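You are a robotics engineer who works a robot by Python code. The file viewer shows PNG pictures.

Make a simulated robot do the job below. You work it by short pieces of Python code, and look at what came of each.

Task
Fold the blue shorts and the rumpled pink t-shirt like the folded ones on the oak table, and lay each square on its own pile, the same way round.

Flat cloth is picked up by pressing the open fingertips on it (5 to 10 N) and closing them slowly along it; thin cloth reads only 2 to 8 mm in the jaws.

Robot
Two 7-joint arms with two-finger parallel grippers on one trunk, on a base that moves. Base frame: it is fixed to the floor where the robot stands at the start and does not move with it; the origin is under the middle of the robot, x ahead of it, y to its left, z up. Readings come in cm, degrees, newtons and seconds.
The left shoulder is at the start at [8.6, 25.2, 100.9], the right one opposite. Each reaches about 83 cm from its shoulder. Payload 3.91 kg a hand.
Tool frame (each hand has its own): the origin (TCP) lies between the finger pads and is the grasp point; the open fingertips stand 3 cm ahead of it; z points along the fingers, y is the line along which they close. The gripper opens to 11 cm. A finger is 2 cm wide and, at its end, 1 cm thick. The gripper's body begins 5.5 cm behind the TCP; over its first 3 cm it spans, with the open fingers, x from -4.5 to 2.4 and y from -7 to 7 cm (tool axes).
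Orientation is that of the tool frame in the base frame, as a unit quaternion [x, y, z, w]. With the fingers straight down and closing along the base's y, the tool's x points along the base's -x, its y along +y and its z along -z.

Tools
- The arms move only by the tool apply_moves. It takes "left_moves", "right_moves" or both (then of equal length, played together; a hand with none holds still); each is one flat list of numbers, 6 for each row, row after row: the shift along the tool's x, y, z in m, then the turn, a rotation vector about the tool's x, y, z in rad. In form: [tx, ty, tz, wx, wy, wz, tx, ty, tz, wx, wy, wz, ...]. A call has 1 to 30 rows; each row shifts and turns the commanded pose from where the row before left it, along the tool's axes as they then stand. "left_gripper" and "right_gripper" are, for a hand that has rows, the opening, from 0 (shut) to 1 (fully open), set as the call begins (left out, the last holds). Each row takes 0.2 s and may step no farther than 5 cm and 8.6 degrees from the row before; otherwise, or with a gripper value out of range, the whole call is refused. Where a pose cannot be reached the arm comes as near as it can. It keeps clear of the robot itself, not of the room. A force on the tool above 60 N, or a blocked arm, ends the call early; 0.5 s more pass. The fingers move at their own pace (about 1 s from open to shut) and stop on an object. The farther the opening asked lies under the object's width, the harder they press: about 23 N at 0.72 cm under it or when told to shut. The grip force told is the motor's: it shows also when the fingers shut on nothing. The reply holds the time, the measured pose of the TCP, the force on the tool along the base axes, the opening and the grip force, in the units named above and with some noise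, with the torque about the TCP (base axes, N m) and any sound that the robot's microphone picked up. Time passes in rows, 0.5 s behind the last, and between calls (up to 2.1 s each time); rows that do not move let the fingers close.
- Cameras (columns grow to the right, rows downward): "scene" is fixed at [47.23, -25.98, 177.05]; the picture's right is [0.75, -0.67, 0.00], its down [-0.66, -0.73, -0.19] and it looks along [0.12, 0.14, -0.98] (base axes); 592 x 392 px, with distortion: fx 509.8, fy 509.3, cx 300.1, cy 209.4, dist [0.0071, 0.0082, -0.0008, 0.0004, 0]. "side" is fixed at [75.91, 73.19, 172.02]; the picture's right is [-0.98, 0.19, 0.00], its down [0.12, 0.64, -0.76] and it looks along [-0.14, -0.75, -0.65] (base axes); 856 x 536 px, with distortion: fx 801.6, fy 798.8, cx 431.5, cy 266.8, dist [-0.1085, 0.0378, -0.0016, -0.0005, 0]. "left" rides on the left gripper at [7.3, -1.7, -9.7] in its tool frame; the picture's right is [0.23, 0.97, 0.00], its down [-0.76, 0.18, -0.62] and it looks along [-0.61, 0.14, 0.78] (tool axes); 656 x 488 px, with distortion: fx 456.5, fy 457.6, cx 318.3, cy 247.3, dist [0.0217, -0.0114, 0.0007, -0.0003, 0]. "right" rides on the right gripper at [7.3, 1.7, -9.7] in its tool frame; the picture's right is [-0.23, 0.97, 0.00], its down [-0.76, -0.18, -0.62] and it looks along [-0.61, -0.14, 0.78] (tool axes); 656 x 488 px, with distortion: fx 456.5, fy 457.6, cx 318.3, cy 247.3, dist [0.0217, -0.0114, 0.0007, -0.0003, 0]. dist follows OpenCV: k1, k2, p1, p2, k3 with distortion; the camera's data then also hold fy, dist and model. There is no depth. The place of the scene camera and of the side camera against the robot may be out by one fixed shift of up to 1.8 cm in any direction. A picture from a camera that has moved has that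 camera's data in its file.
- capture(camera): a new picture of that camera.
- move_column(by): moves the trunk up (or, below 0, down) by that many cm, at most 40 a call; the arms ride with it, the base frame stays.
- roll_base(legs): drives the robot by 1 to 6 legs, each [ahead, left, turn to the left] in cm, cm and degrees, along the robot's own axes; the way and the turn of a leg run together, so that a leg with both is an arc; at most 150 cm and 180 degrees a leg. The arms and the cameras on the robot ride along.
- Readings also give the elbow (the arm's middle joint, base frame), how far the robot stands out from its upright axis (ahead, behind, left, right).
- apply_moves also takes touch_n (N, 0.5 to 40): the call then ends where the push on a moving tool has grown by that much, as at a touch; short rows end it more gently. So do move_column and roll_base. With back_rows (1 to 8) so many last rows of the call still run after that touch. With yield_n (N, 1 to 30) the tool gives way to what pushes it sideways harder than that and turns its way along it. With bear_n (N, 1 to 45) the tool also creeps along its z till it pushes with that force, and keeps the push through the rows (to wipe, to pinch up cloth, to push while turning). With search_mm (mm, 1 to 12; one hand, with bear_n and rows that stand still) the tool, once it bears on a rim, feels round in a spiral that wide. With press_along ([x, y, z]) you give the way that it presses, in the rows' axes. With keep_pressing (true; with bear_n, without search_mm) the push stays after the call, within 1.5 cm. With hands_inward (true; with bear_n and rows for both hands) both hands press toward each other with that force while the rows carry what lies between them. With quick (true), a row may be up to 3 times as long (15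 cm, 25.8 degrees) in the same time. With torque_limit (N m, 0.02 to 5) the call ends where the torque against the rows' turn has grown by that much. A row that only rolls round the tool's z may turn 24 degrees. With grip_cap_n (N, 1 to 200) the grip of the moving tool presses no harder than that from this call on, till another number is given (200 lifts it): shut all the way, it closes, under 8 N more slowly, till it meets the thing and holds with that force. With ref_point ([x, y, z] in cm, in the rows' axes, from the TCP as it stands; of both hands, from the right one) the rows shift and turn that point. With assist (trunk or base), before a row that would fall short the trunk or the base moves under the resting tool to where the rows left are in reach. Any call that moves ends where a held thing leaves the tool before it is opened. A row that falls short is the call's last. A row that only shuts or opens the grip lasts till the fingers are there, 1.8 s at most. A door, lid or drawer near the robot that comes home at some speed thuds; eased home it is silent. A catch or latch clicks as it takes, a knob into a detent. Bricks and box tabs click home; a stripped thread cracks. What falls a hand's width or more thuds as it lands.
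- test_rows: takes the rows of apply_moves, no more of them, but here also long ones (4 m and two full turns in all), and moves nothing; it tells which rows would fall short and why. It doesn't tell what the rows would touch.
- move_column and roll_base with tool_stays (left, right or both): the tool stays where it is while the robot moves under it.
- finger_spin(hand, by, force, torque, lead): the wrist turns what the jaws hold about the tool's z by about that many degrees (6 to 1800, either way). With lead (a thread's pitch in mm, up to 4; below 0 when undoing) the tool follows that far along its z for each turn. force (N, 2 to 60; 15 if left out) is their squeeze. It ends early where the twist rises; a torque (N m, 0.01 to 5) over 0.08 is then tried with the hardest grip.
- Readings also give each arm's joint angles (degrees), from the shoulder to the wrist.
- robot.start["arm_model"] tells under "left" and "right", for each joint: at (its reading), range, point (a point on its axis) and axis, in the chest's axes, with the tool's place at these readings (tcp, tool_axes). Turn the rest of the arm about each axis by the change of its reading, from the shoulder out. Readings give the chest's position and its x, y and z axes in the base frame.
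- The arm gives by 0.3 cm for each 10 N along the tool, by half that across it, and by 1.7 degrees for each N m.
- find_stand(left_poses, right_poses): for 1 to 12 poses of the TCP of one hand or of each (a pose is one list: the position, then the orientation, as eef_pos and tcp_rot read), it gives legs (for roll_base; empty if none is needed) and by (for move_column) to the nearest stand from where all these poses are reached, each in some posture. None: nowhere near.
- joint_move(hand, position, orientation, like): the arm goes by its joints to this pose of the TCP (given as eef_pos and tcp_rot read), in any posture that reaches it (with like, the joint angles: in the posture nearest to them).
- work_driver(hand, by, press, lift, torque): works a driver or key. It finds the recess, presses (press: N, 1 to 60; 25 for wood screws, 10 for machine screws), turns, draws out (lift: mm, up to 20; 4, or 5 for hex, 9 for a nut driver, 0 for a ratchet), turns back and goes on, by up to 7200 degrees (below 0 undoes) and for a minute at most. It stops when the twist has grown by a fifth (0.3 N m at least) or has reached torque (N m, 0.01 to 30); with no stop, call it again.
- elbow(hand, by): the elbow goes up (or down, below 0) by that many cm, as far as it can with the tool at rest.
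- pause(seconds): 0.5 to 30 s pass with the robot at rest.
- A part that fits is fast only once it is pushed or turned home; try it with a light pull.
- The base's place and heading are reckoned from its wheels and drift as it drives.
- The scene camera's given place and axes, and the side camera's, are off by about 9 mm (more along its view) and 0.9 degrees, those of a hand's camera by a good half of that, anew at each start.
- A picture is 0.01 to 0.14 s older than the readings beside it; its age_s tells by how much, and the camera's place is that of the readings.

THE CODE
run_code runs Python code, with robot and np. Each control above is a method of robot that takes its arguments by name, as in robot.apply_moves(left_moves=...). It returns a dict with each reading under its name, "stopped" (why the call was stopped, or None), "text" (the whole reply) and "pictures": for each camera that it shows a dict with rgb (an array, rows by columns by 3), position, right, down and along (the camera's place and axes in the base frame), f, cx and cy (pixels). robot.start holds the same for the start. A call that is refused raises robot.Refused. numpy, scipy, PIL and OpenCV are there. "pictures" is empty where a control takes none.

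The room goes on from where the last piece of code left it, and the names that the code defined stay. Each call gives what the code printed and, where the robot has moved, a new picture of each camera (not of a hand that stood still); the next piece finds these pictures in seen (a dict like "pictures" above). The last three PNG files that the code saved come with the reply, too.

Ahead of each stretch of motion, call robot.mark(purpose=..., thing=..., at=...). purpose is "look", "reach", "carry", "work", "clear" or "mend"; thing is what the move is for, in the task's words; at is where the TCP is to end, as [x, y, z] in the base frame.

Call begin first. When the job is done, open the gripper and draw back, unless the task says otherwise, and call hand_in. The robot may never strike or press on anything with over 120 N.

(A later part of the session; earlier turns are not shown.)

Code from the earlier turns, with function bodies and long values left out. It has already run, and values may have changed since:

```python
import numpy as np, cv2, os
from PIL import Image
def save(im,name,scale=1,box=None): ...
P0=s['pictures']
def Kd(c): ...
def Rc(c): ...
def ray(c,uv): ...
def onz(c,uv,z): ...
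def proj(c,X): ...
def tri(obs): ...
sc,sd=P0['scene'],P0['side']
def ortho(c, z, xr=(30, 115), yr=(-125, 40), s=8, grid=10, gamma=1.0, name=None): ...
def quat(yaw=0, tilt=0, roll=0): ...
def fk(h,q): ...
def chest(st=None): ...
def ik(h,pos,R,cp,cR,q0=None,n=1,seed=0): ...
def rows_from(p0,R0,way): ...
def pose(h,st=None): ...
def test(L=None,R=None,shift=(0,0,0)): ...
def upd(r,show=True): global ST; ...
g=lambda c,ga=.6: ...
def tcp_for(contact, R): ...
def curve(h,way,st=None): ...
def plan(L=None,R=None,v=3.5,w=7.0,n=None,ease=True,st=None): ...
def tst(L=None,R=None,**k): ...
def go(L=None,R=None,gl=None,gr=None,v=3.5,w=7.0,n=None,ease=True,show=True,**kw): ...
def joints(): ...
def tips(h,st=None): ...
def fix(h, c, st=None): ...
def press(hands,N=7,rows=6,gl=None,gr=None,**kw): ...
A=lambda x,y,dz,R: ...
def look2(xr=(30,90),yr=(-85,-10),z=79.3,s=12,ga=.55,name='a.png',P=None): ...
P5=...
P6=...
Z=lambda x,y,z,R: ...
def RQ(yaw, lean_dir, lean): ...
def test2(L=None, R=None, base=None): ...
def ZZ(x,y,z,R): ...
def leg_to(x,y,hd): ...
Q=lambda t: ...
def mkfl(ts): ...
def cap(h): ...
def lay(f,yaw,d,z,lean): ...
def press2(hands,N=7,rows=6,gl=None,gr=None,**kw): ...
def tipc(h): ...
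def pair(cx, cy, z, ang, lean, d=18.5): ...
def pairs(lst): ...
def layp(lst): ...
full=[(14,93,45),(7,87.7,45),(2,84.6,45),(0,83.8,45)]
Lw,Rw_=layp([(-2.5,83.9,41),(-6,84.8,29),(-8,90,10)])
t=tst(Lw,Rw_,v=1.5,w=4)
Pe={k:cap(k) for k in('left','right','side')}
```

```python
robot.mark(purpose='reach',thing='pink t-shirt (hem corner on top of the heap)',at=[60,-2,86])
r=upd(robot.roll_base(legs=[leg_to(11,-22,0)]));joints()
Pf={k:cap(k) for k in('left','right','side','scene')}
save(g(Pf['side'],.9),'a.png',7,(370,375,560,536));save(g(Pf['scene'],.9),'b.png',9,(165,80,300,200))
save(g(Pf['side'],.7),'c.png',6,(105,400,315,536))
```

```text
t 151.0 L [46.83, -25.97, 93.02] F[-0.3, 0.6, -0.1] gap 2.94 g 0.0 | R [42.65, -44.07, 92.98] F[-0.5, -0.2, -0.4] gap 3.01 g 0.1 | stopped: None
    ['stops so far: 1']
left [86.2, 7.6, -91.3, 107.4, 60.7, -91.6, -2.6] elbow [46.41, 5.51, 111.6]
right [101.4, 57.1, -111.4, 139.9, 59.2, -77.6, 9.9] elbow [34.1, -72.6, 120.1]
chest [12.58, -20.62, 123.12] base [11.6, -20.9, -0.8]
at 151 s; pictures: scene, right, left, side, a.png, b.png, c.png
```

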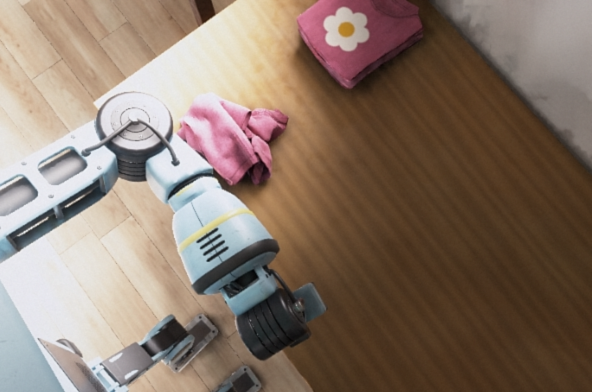

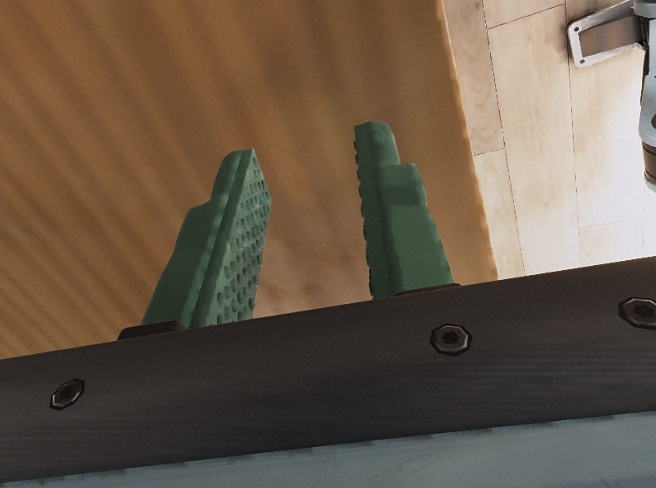

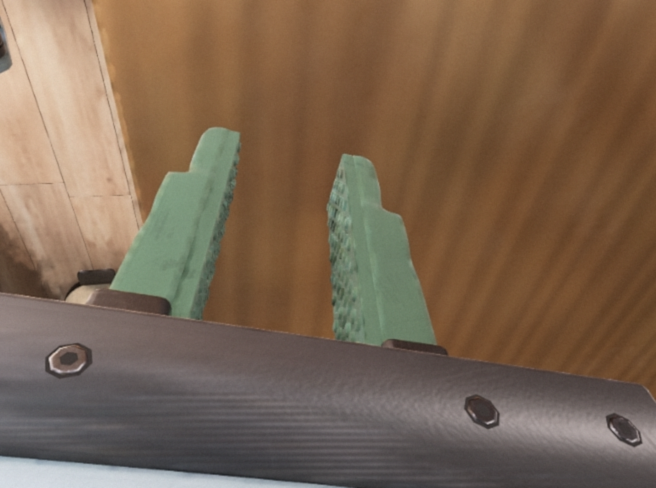

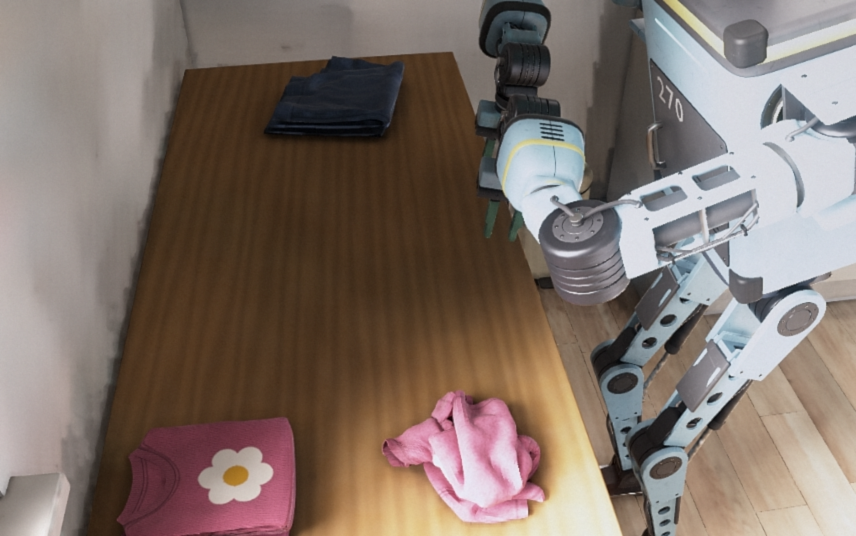

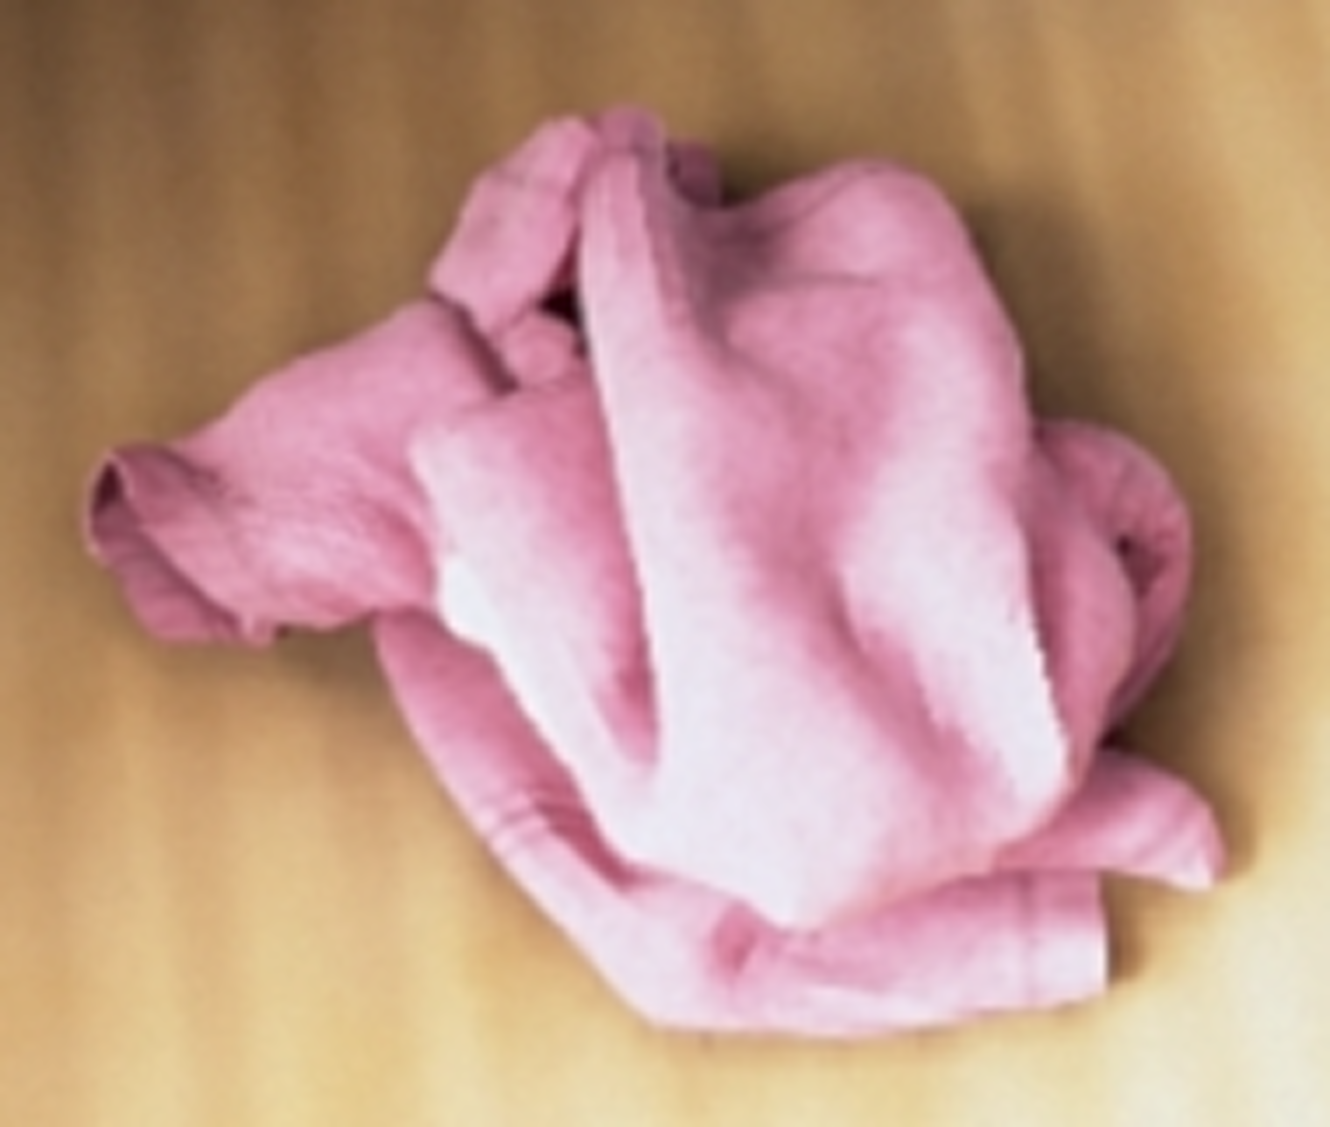

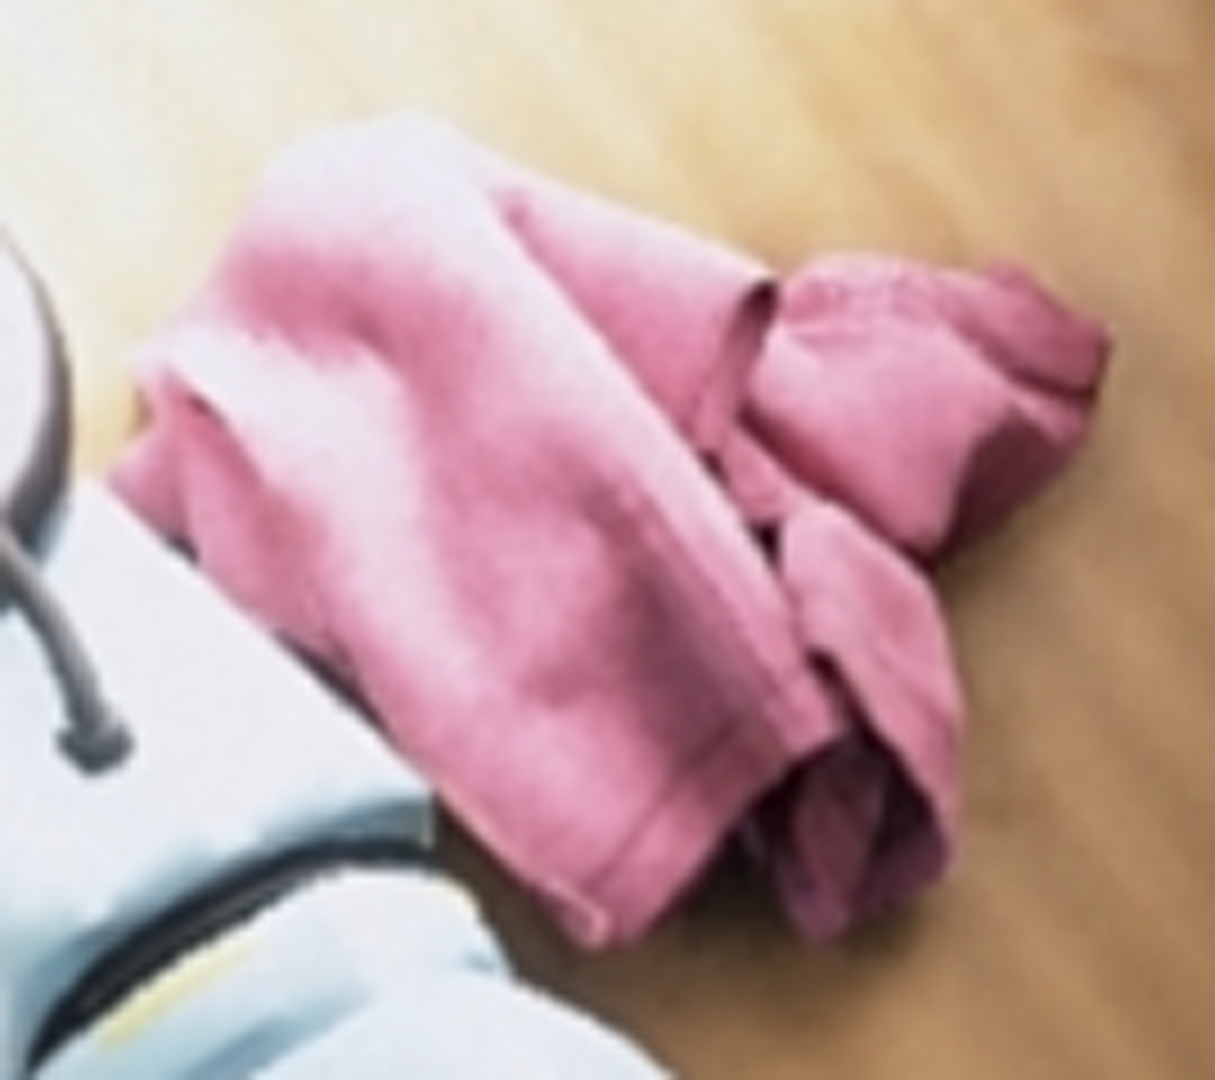

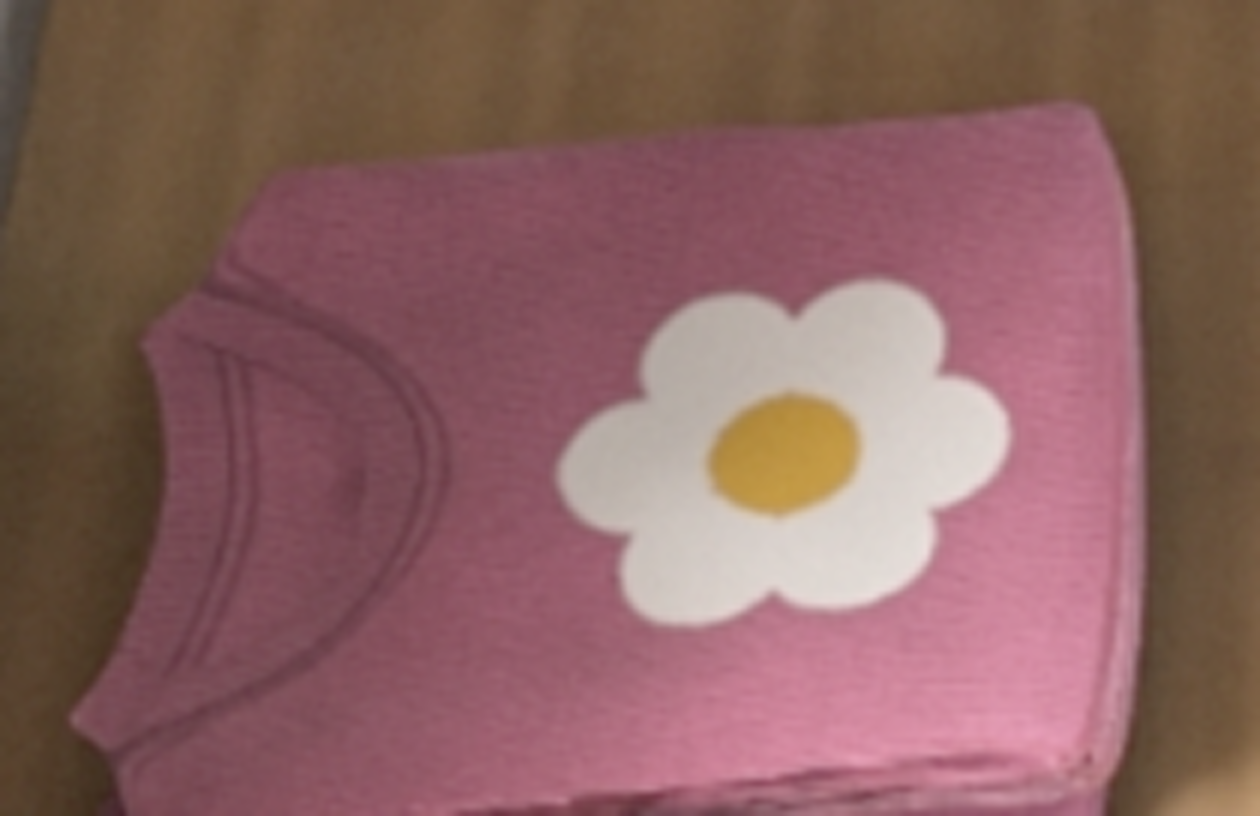

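```python
l0=fix('left',P0['left'])
print('hem corner',tri([(l0,(296,184)),(sc,(258.1,161.7)),(sd,(458.6,396.4))]))
print('hem corner fixed cams',tri([(sc,(258.1,161.7)),(sd,(458.6,396.4))]))
print('hem near end',tri([(l0,(322,72)),(sc,(165+600/9,80+940/9)),(sd,(370+880/7,375+160/7))]))
print('point',tri([(l0,(545,82)),(sd,(370+1215/7,375+880/7))]))
print('neck',tri([(l0,(315,268)),(sc,(165+1105/9,80+345/9)),(sd,(370+100/7,375+460/7))]))
print(proj(sd,tips('left')),proj(sd,tips('right')))
a=ortho(sd,84.1,xr=(75,112),yr=(-8,28),s=22,gamma=.7,grid=5);b=ortho(sc,84.1,xr=(75,112),yr=(-8,28),s=22,gamma=.7,grid=5)
Image.fromarray(np.hstack([a,b])).save('a.png')
save(g(P5['side'],.7),'c.png',1)
save(g(P6['left'],.6),'b.png',6,(410,250,656,370))
save(g(Pf['side'],.7),'c.png',8,(460,110,540,250))
```

```text
hem corner (array([58.78, -0.26, 83.92]), [0.354947680528224, 0.6010370452029314, 0.7424584126724907])
hem corner fixed cams (array([58.63, -0.44, 83.5 ]), [0.6212903388952455, 0.6212903388952574])
hem near end (array([52.4 , -0.12, 81.81]), [0.4099578375064084, 0.3051102232091614, 0.16802871505020753])
point (array([49.89, 15.98, 78.7 ]), [0.2175461503326203, 0.21754615033263172])
neck (array([69.64,  3.33, 80.36]), [0.3291045262207941, 0.3913499898978546, 0.1906483189948297])
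[[481.25 244.67]
 [481.13 237.11]
 [498.84 247.55]
 [498.52 239.97]] [[496.19 177.42]
 [496.52 183.58]
 [480.11 174.72]
 [480.28 180.86]]
at 151 s; pictures: a.png, b.png, c.png
```

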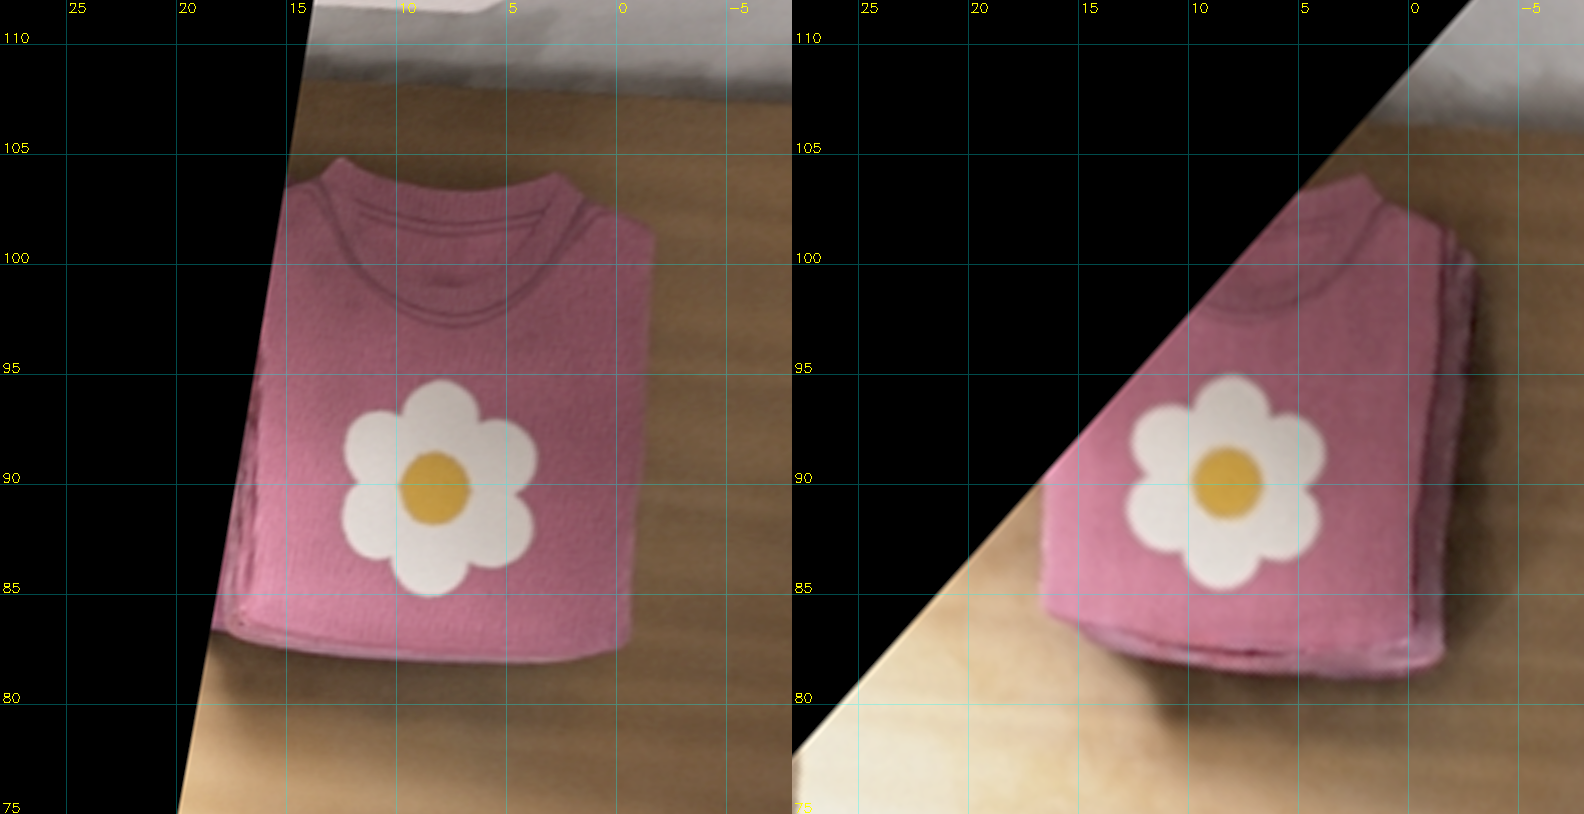

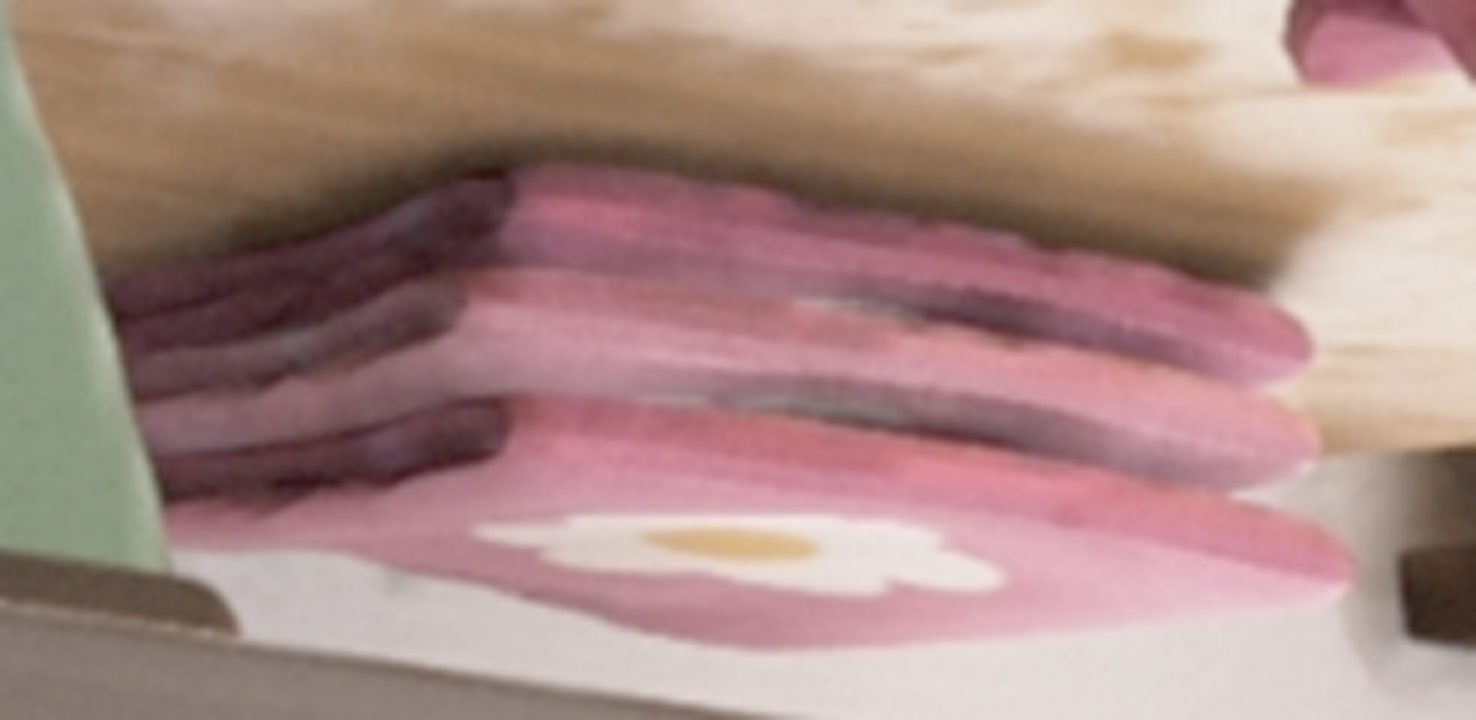

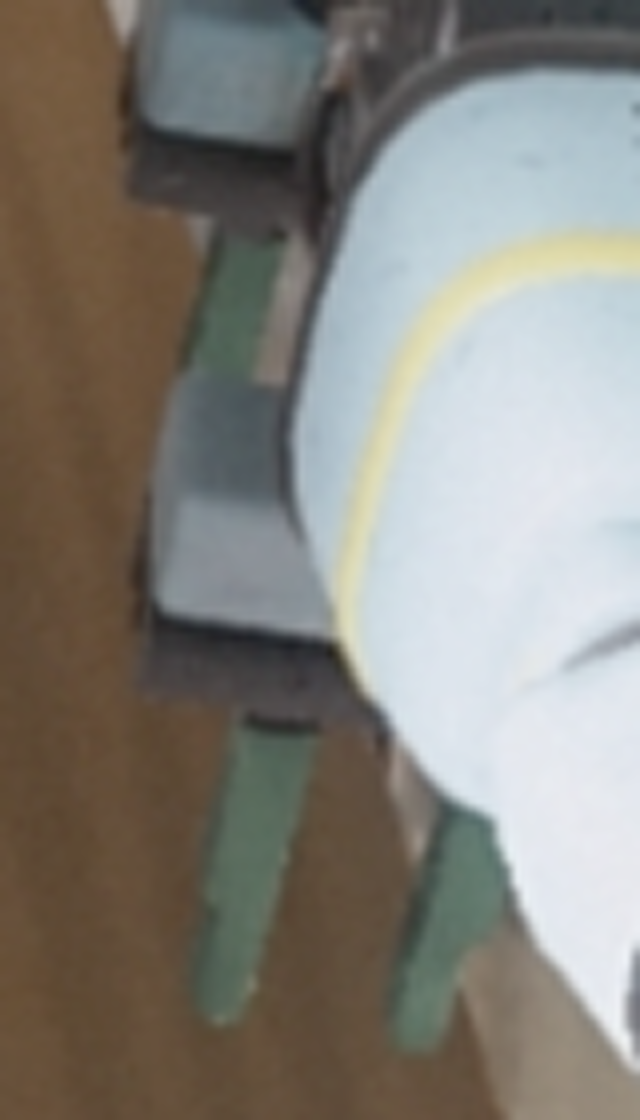

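```python
Rh=RQ(180,90,55)
cor=np.array([58.8+.5,-0.3+1.2,83.9])
zt=Rh.apply([0,0,1])
pre=cor+[-1.3,0,0]-zt*6.5
R=[([50,-28,95],RQ(125,60,25)),ZZ(*pre,Rh)]
L=[([50,-5,103],RQ(-85,-30,10)),([48,16,106],RQ(-65,-45,15))]
t=tst(L,R);print(t)
if 'short' not in t: go(L,R,gl=5,gr=3.5);joints()
Pg={k:cap(k) for k in('left','right','side','scene')}
save(Pg['right'],'a.png',2.5,(0,0,656,360));save(Pg['side'],'b.png',6,(370,300,560,470));print(proj(sd,tips('right')),proj(sc,tips('right')))
```

```text
18 rows: every row is in reach
t 154.9 L [47.9, 16.03, 105.95] F[-0.1, 0.0, -0.1] gap 4.96 g 0.0 | R [57.95, -6.91, 89.26] F[0.4, -1.7, -0.8] gap 3.5 g 0.1 | stopped: None
    ["left joints allow a turn about the tool's z of: [140.0, -190.0]", "right joints allow a turn about the tool's z of: [340.0, -30.0]", 'stops so far: 1']
left [85.8, 87.9, -66.8, 128.7, 92.8, -78.2, -23.6] elbow [19.5, 37.6, 122.42]
right [81.0, 9.4, -94.7, 74.6, 108.3, -28.9, -139.0] elbow [44.4, -48.81, 108.71]
chest [12.56, -20.62, 123.15] base [11.59, -20.89, -0.8]
[[445.36 358.82]
 [458.74 356.95]
 [448.46 355.19]
 [462.22 353.27]] [[273.14 177.71]
 [264.95 184.79]
 [264.85 165.64]
 [256.41 172.88]]
at 155 s; pictures: scene, right, left, side, a.png, b.png
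```

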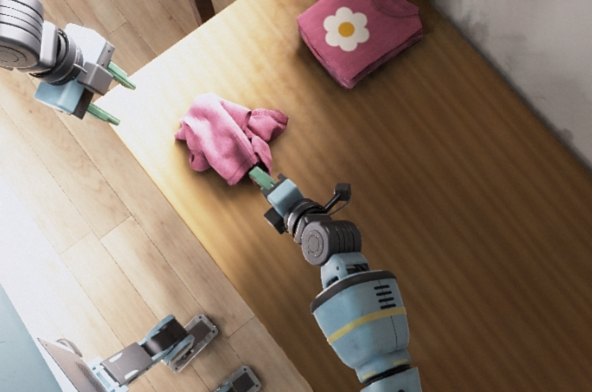

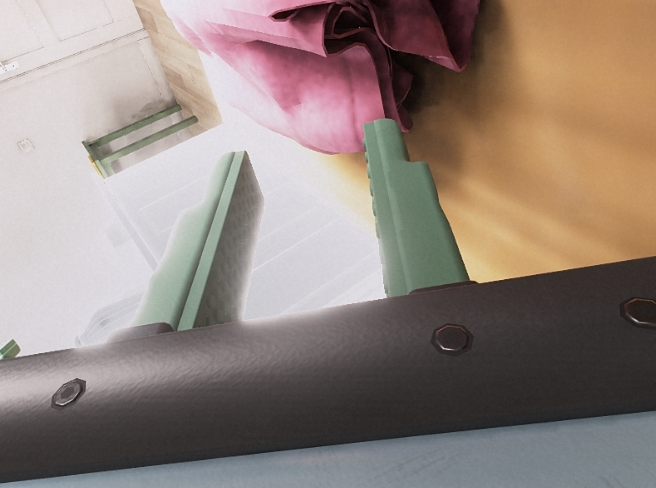

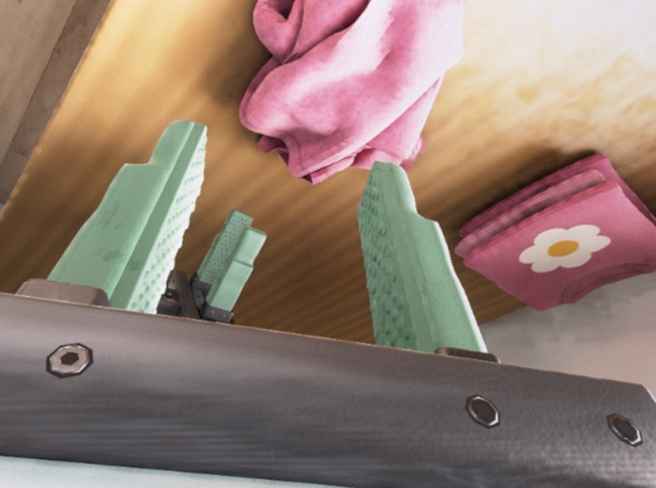

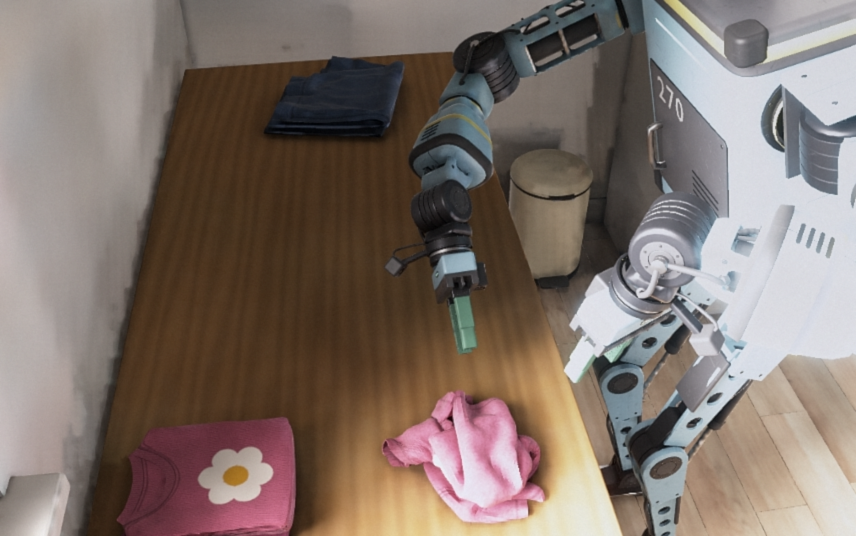

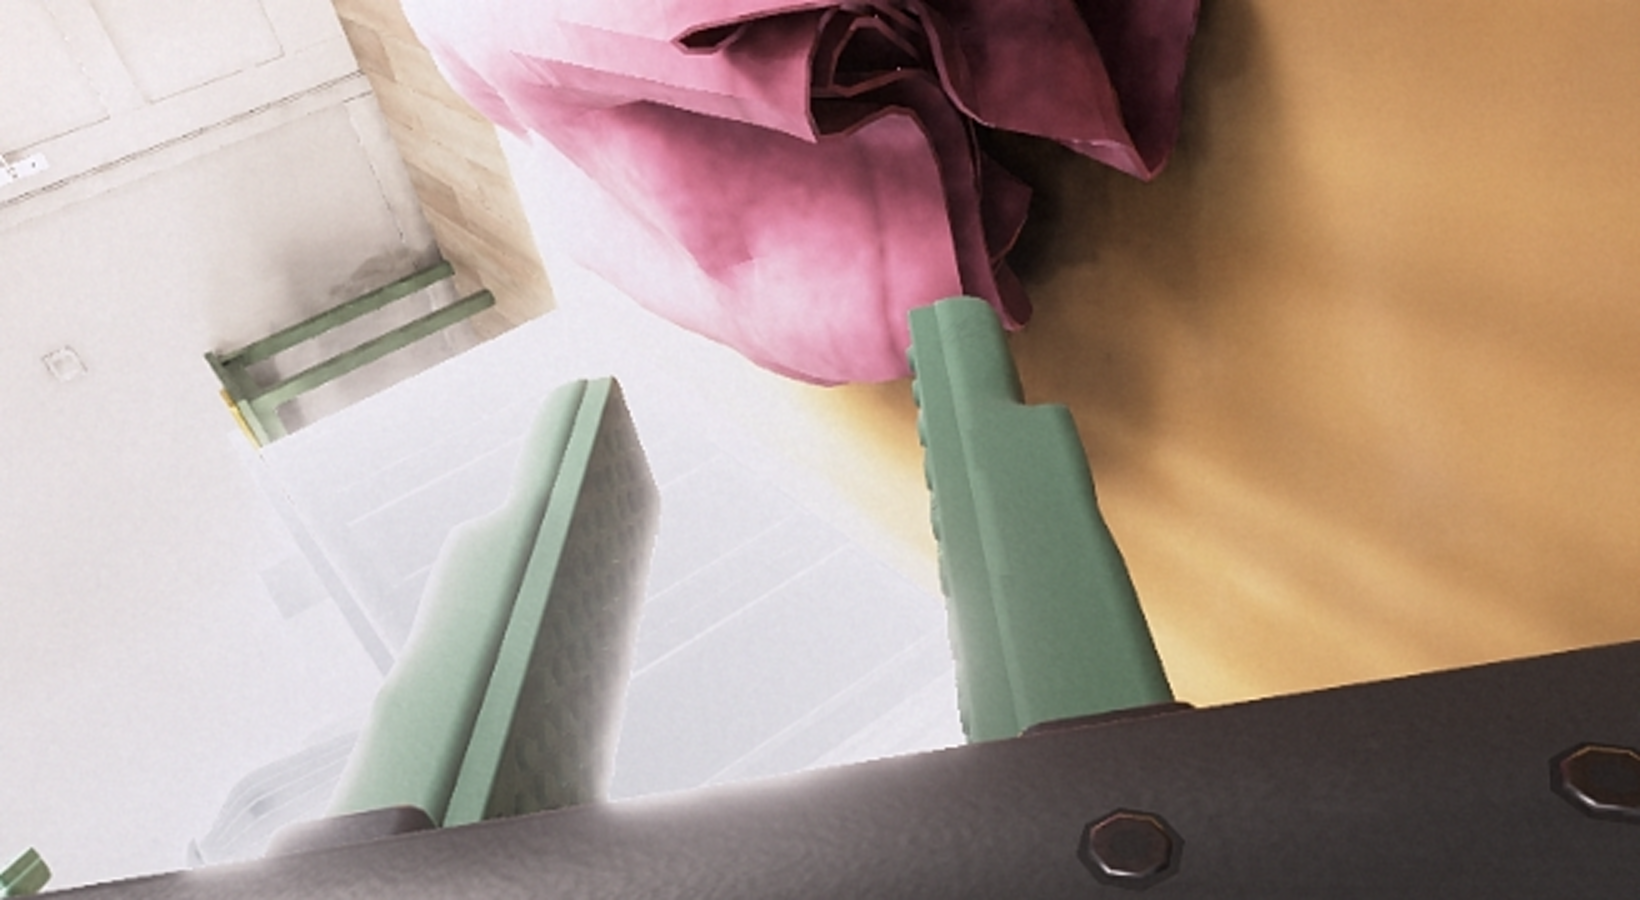

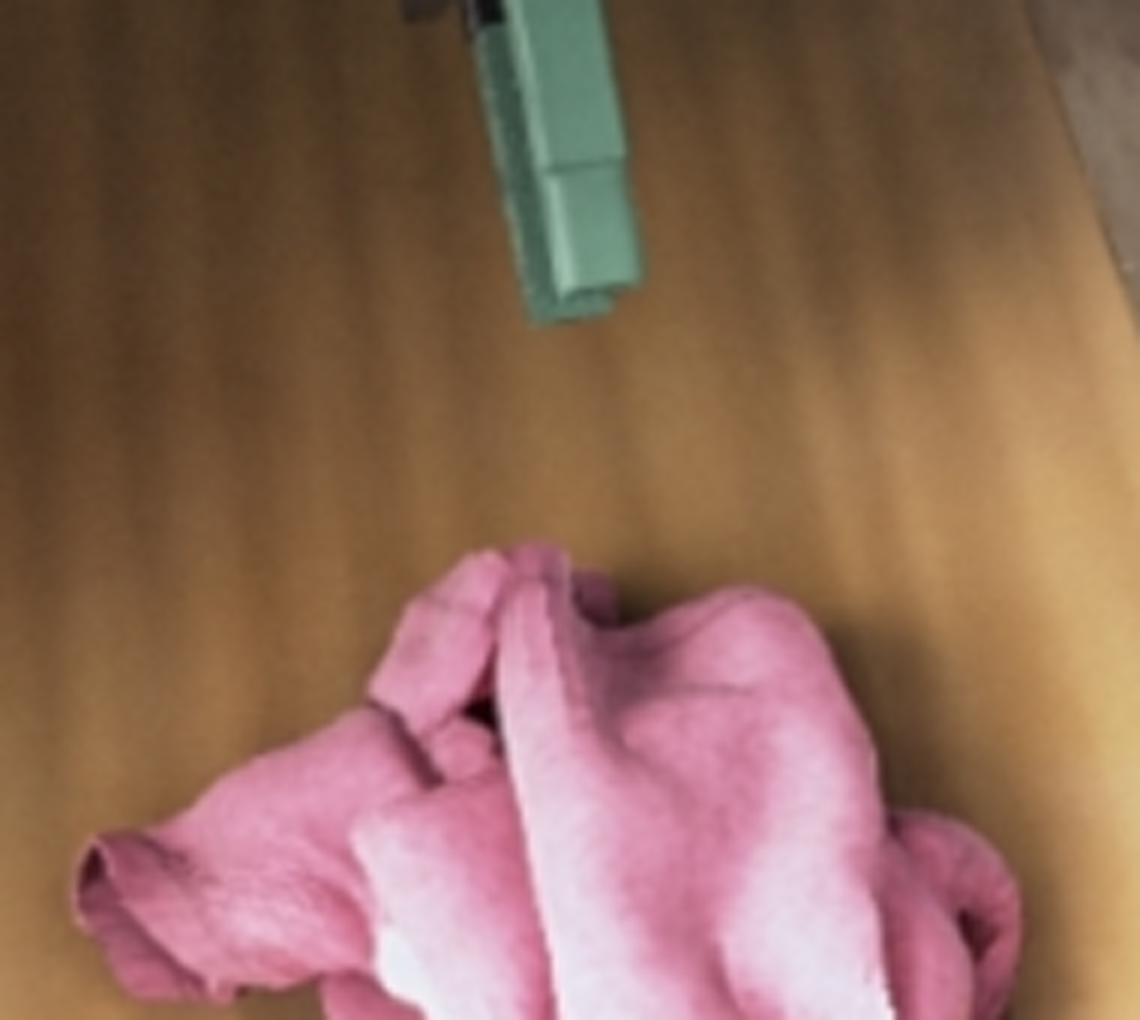

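```python
save(g(Pg['right'],.7),'a.png',6,(200,0,480,170));save(Pg['left'],'b.png',6,(225,0,470,200))
print(tri([(Pg['right'],(326,55.5)),(Pg['left'],(297,177))]))
print(tri([(Pg['right'],(326,55.5)),(Pg['left'],(313,183))]))
c=np.array([58.63,-0.44,83.5])+[1.7,-.5,-1.2];print(proj(Pg['right'],c),proj(Pg['left'],c))
```

```text
(array([59.88, -0.17, 83.66]), [0.3850412889749854, 0.3850412889749841])
(array([60.58,  0.08, 83.9 ]), [1.1572489417445408, 1.1572489417445473])
[357.67  23.3 ] [292.02 172.32]
at 155 s; pictures: a.png, b.png
```

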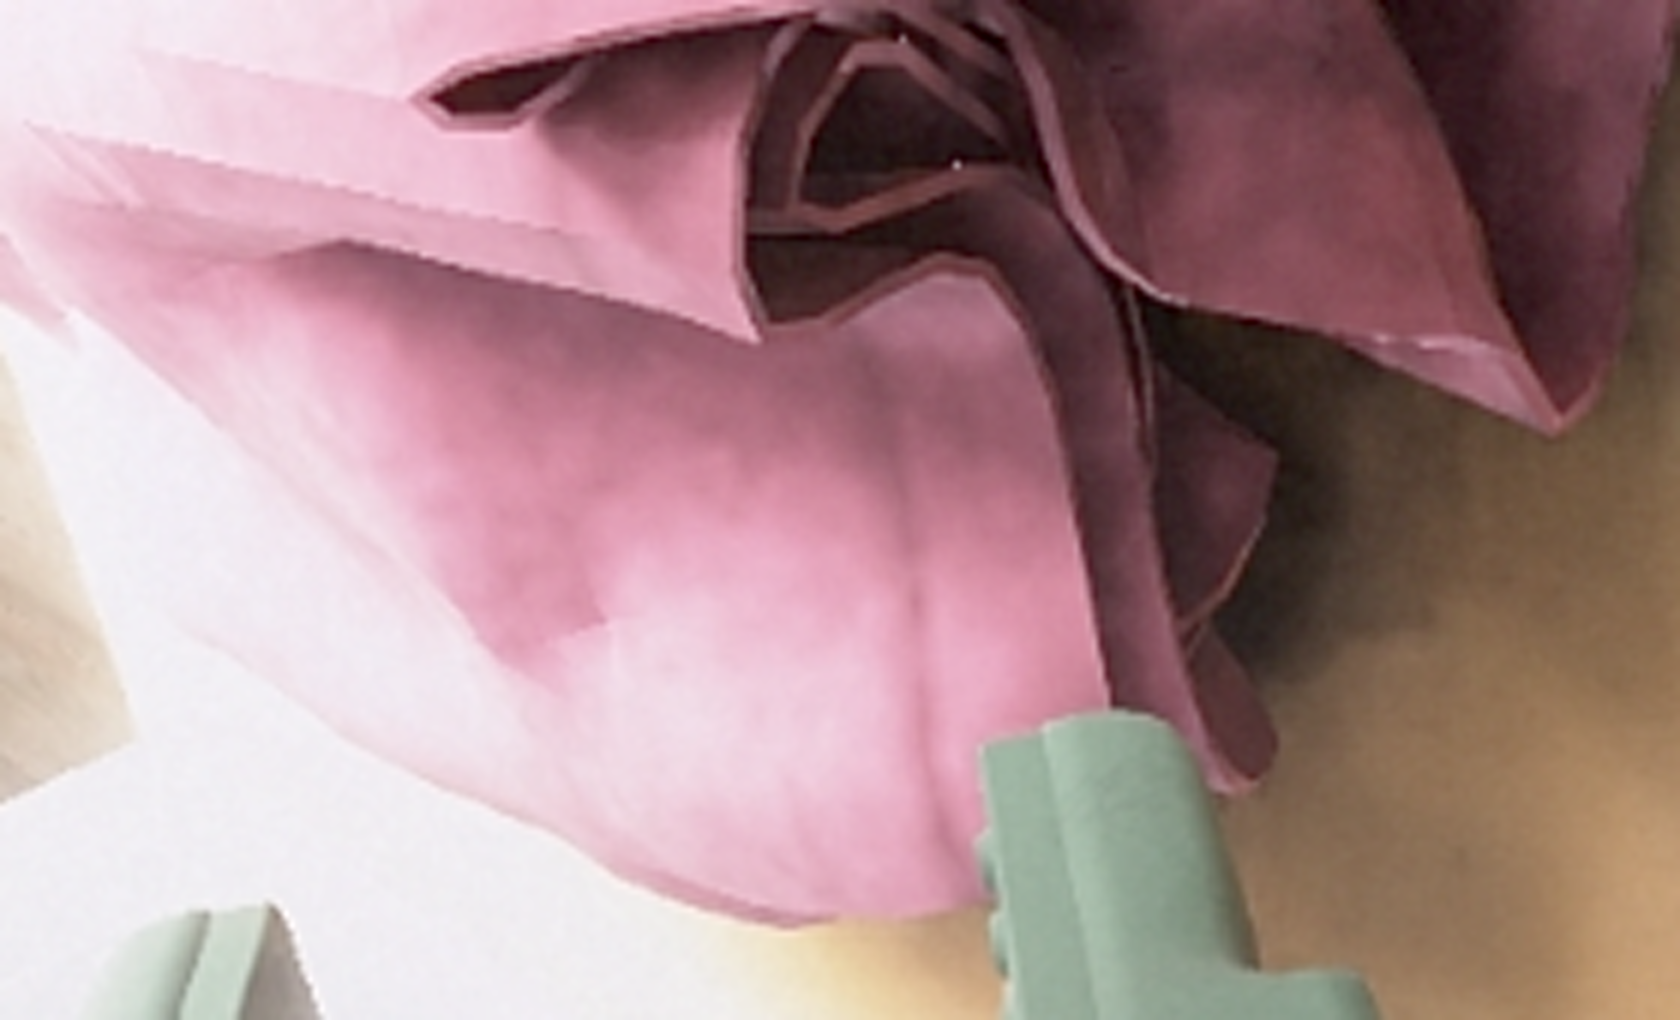

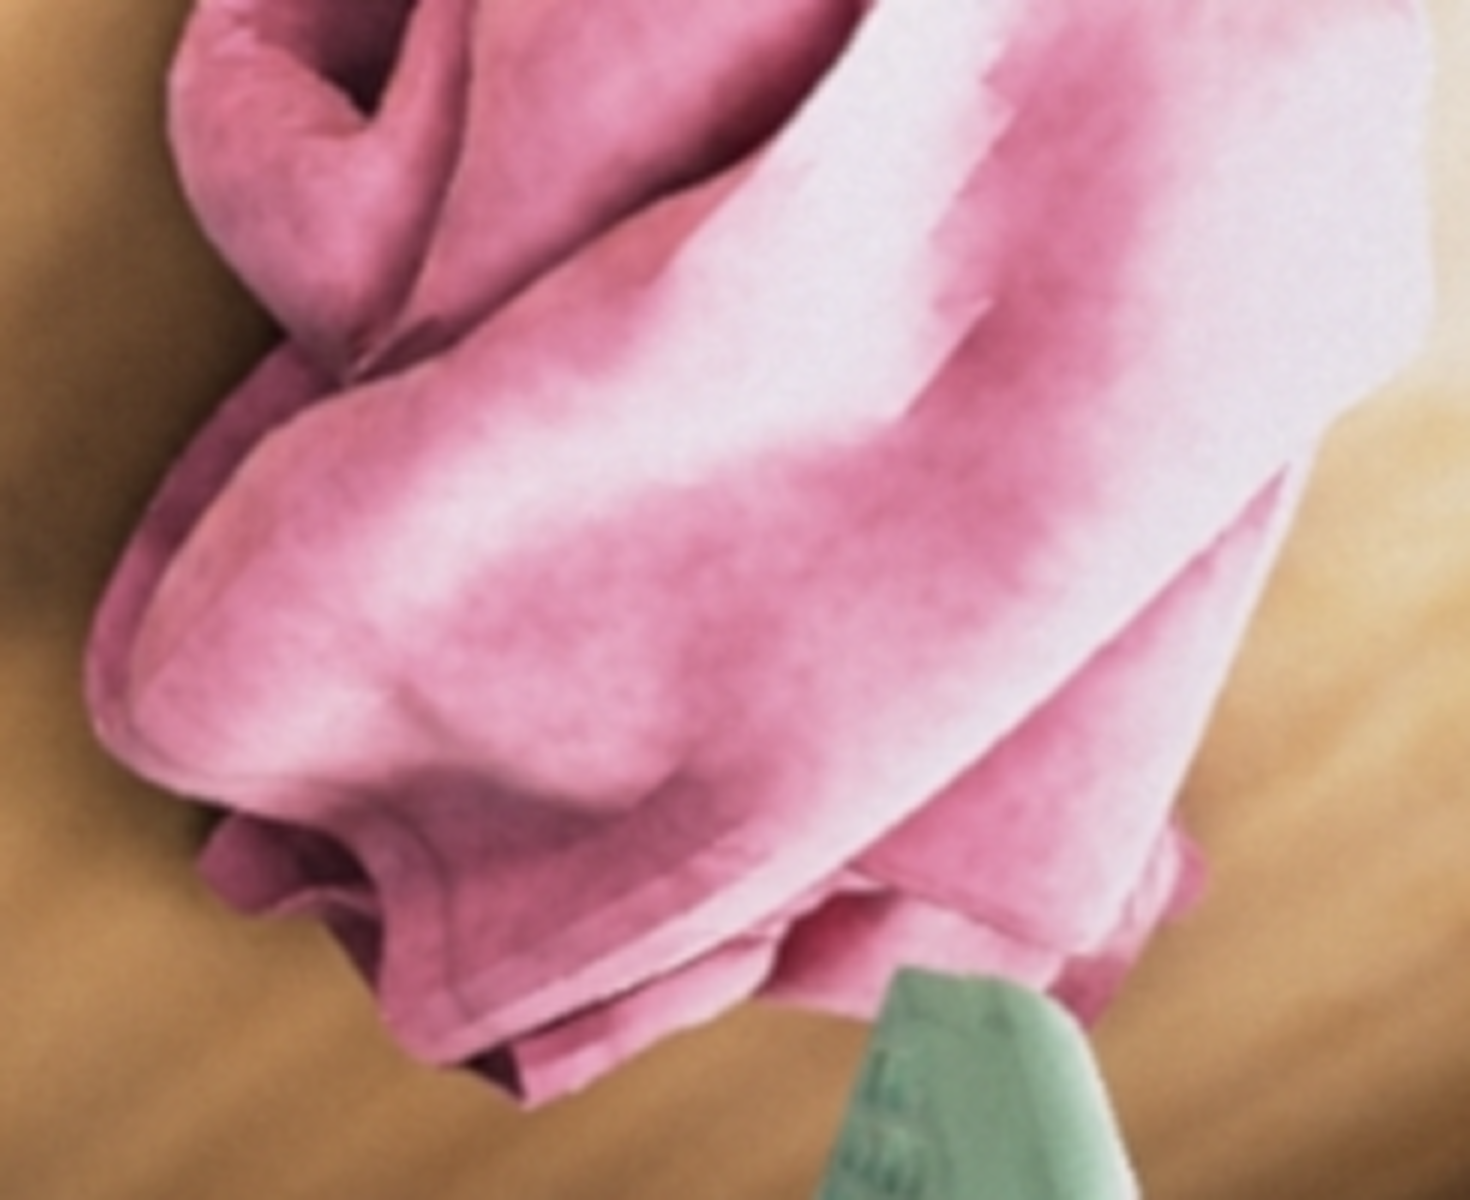

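```python
rr,ll=Pg['right'],Pg['left']
print('corner robot',tri([(rr,(270,16.7)),(ll,(405.8,158.3))]))
print('corner W',tri([(sc,(250.8,111.4)),(l0,(387,265)),(sd,(370+412/7,375+440/7))]))
print('valley end W',tri([(sc,(165+700/9,80+450/9)),(l0,(374,222)),(sd,(370+590/7,375+375/7))]))
print('shoulder W',tri([(sc,(165+935/9,80+555/9)),(l0,(310,219)),(sd,(370+430/7,375+298/7))]))
save(P0['left'],'a.png',7,(250,130,470,290))
save(g(Pg['scene'],1.0),'b.png',14,(215,90,295,175))
```

```text
corner robot (array([62.85,  7.03, 83.77]), [3.1768719836632417, 3.176871983663249])
corner W (array([64.06,  7.64, 85.16]), [0.510721800871398, 0.39602231497986146, 0.2248577855808991])
valley end W (array([60.55,  5.95, 84.53]), [0.5035455192661943, 0.053062328692282126, 0.542898818984703])
shoulder W (array([63.  ,  1.64, 82.22]), [0.6484263529108908, 0.09627436888446689, 0.619978215494647])
at 155 s; pictures: a.png, b.png
```

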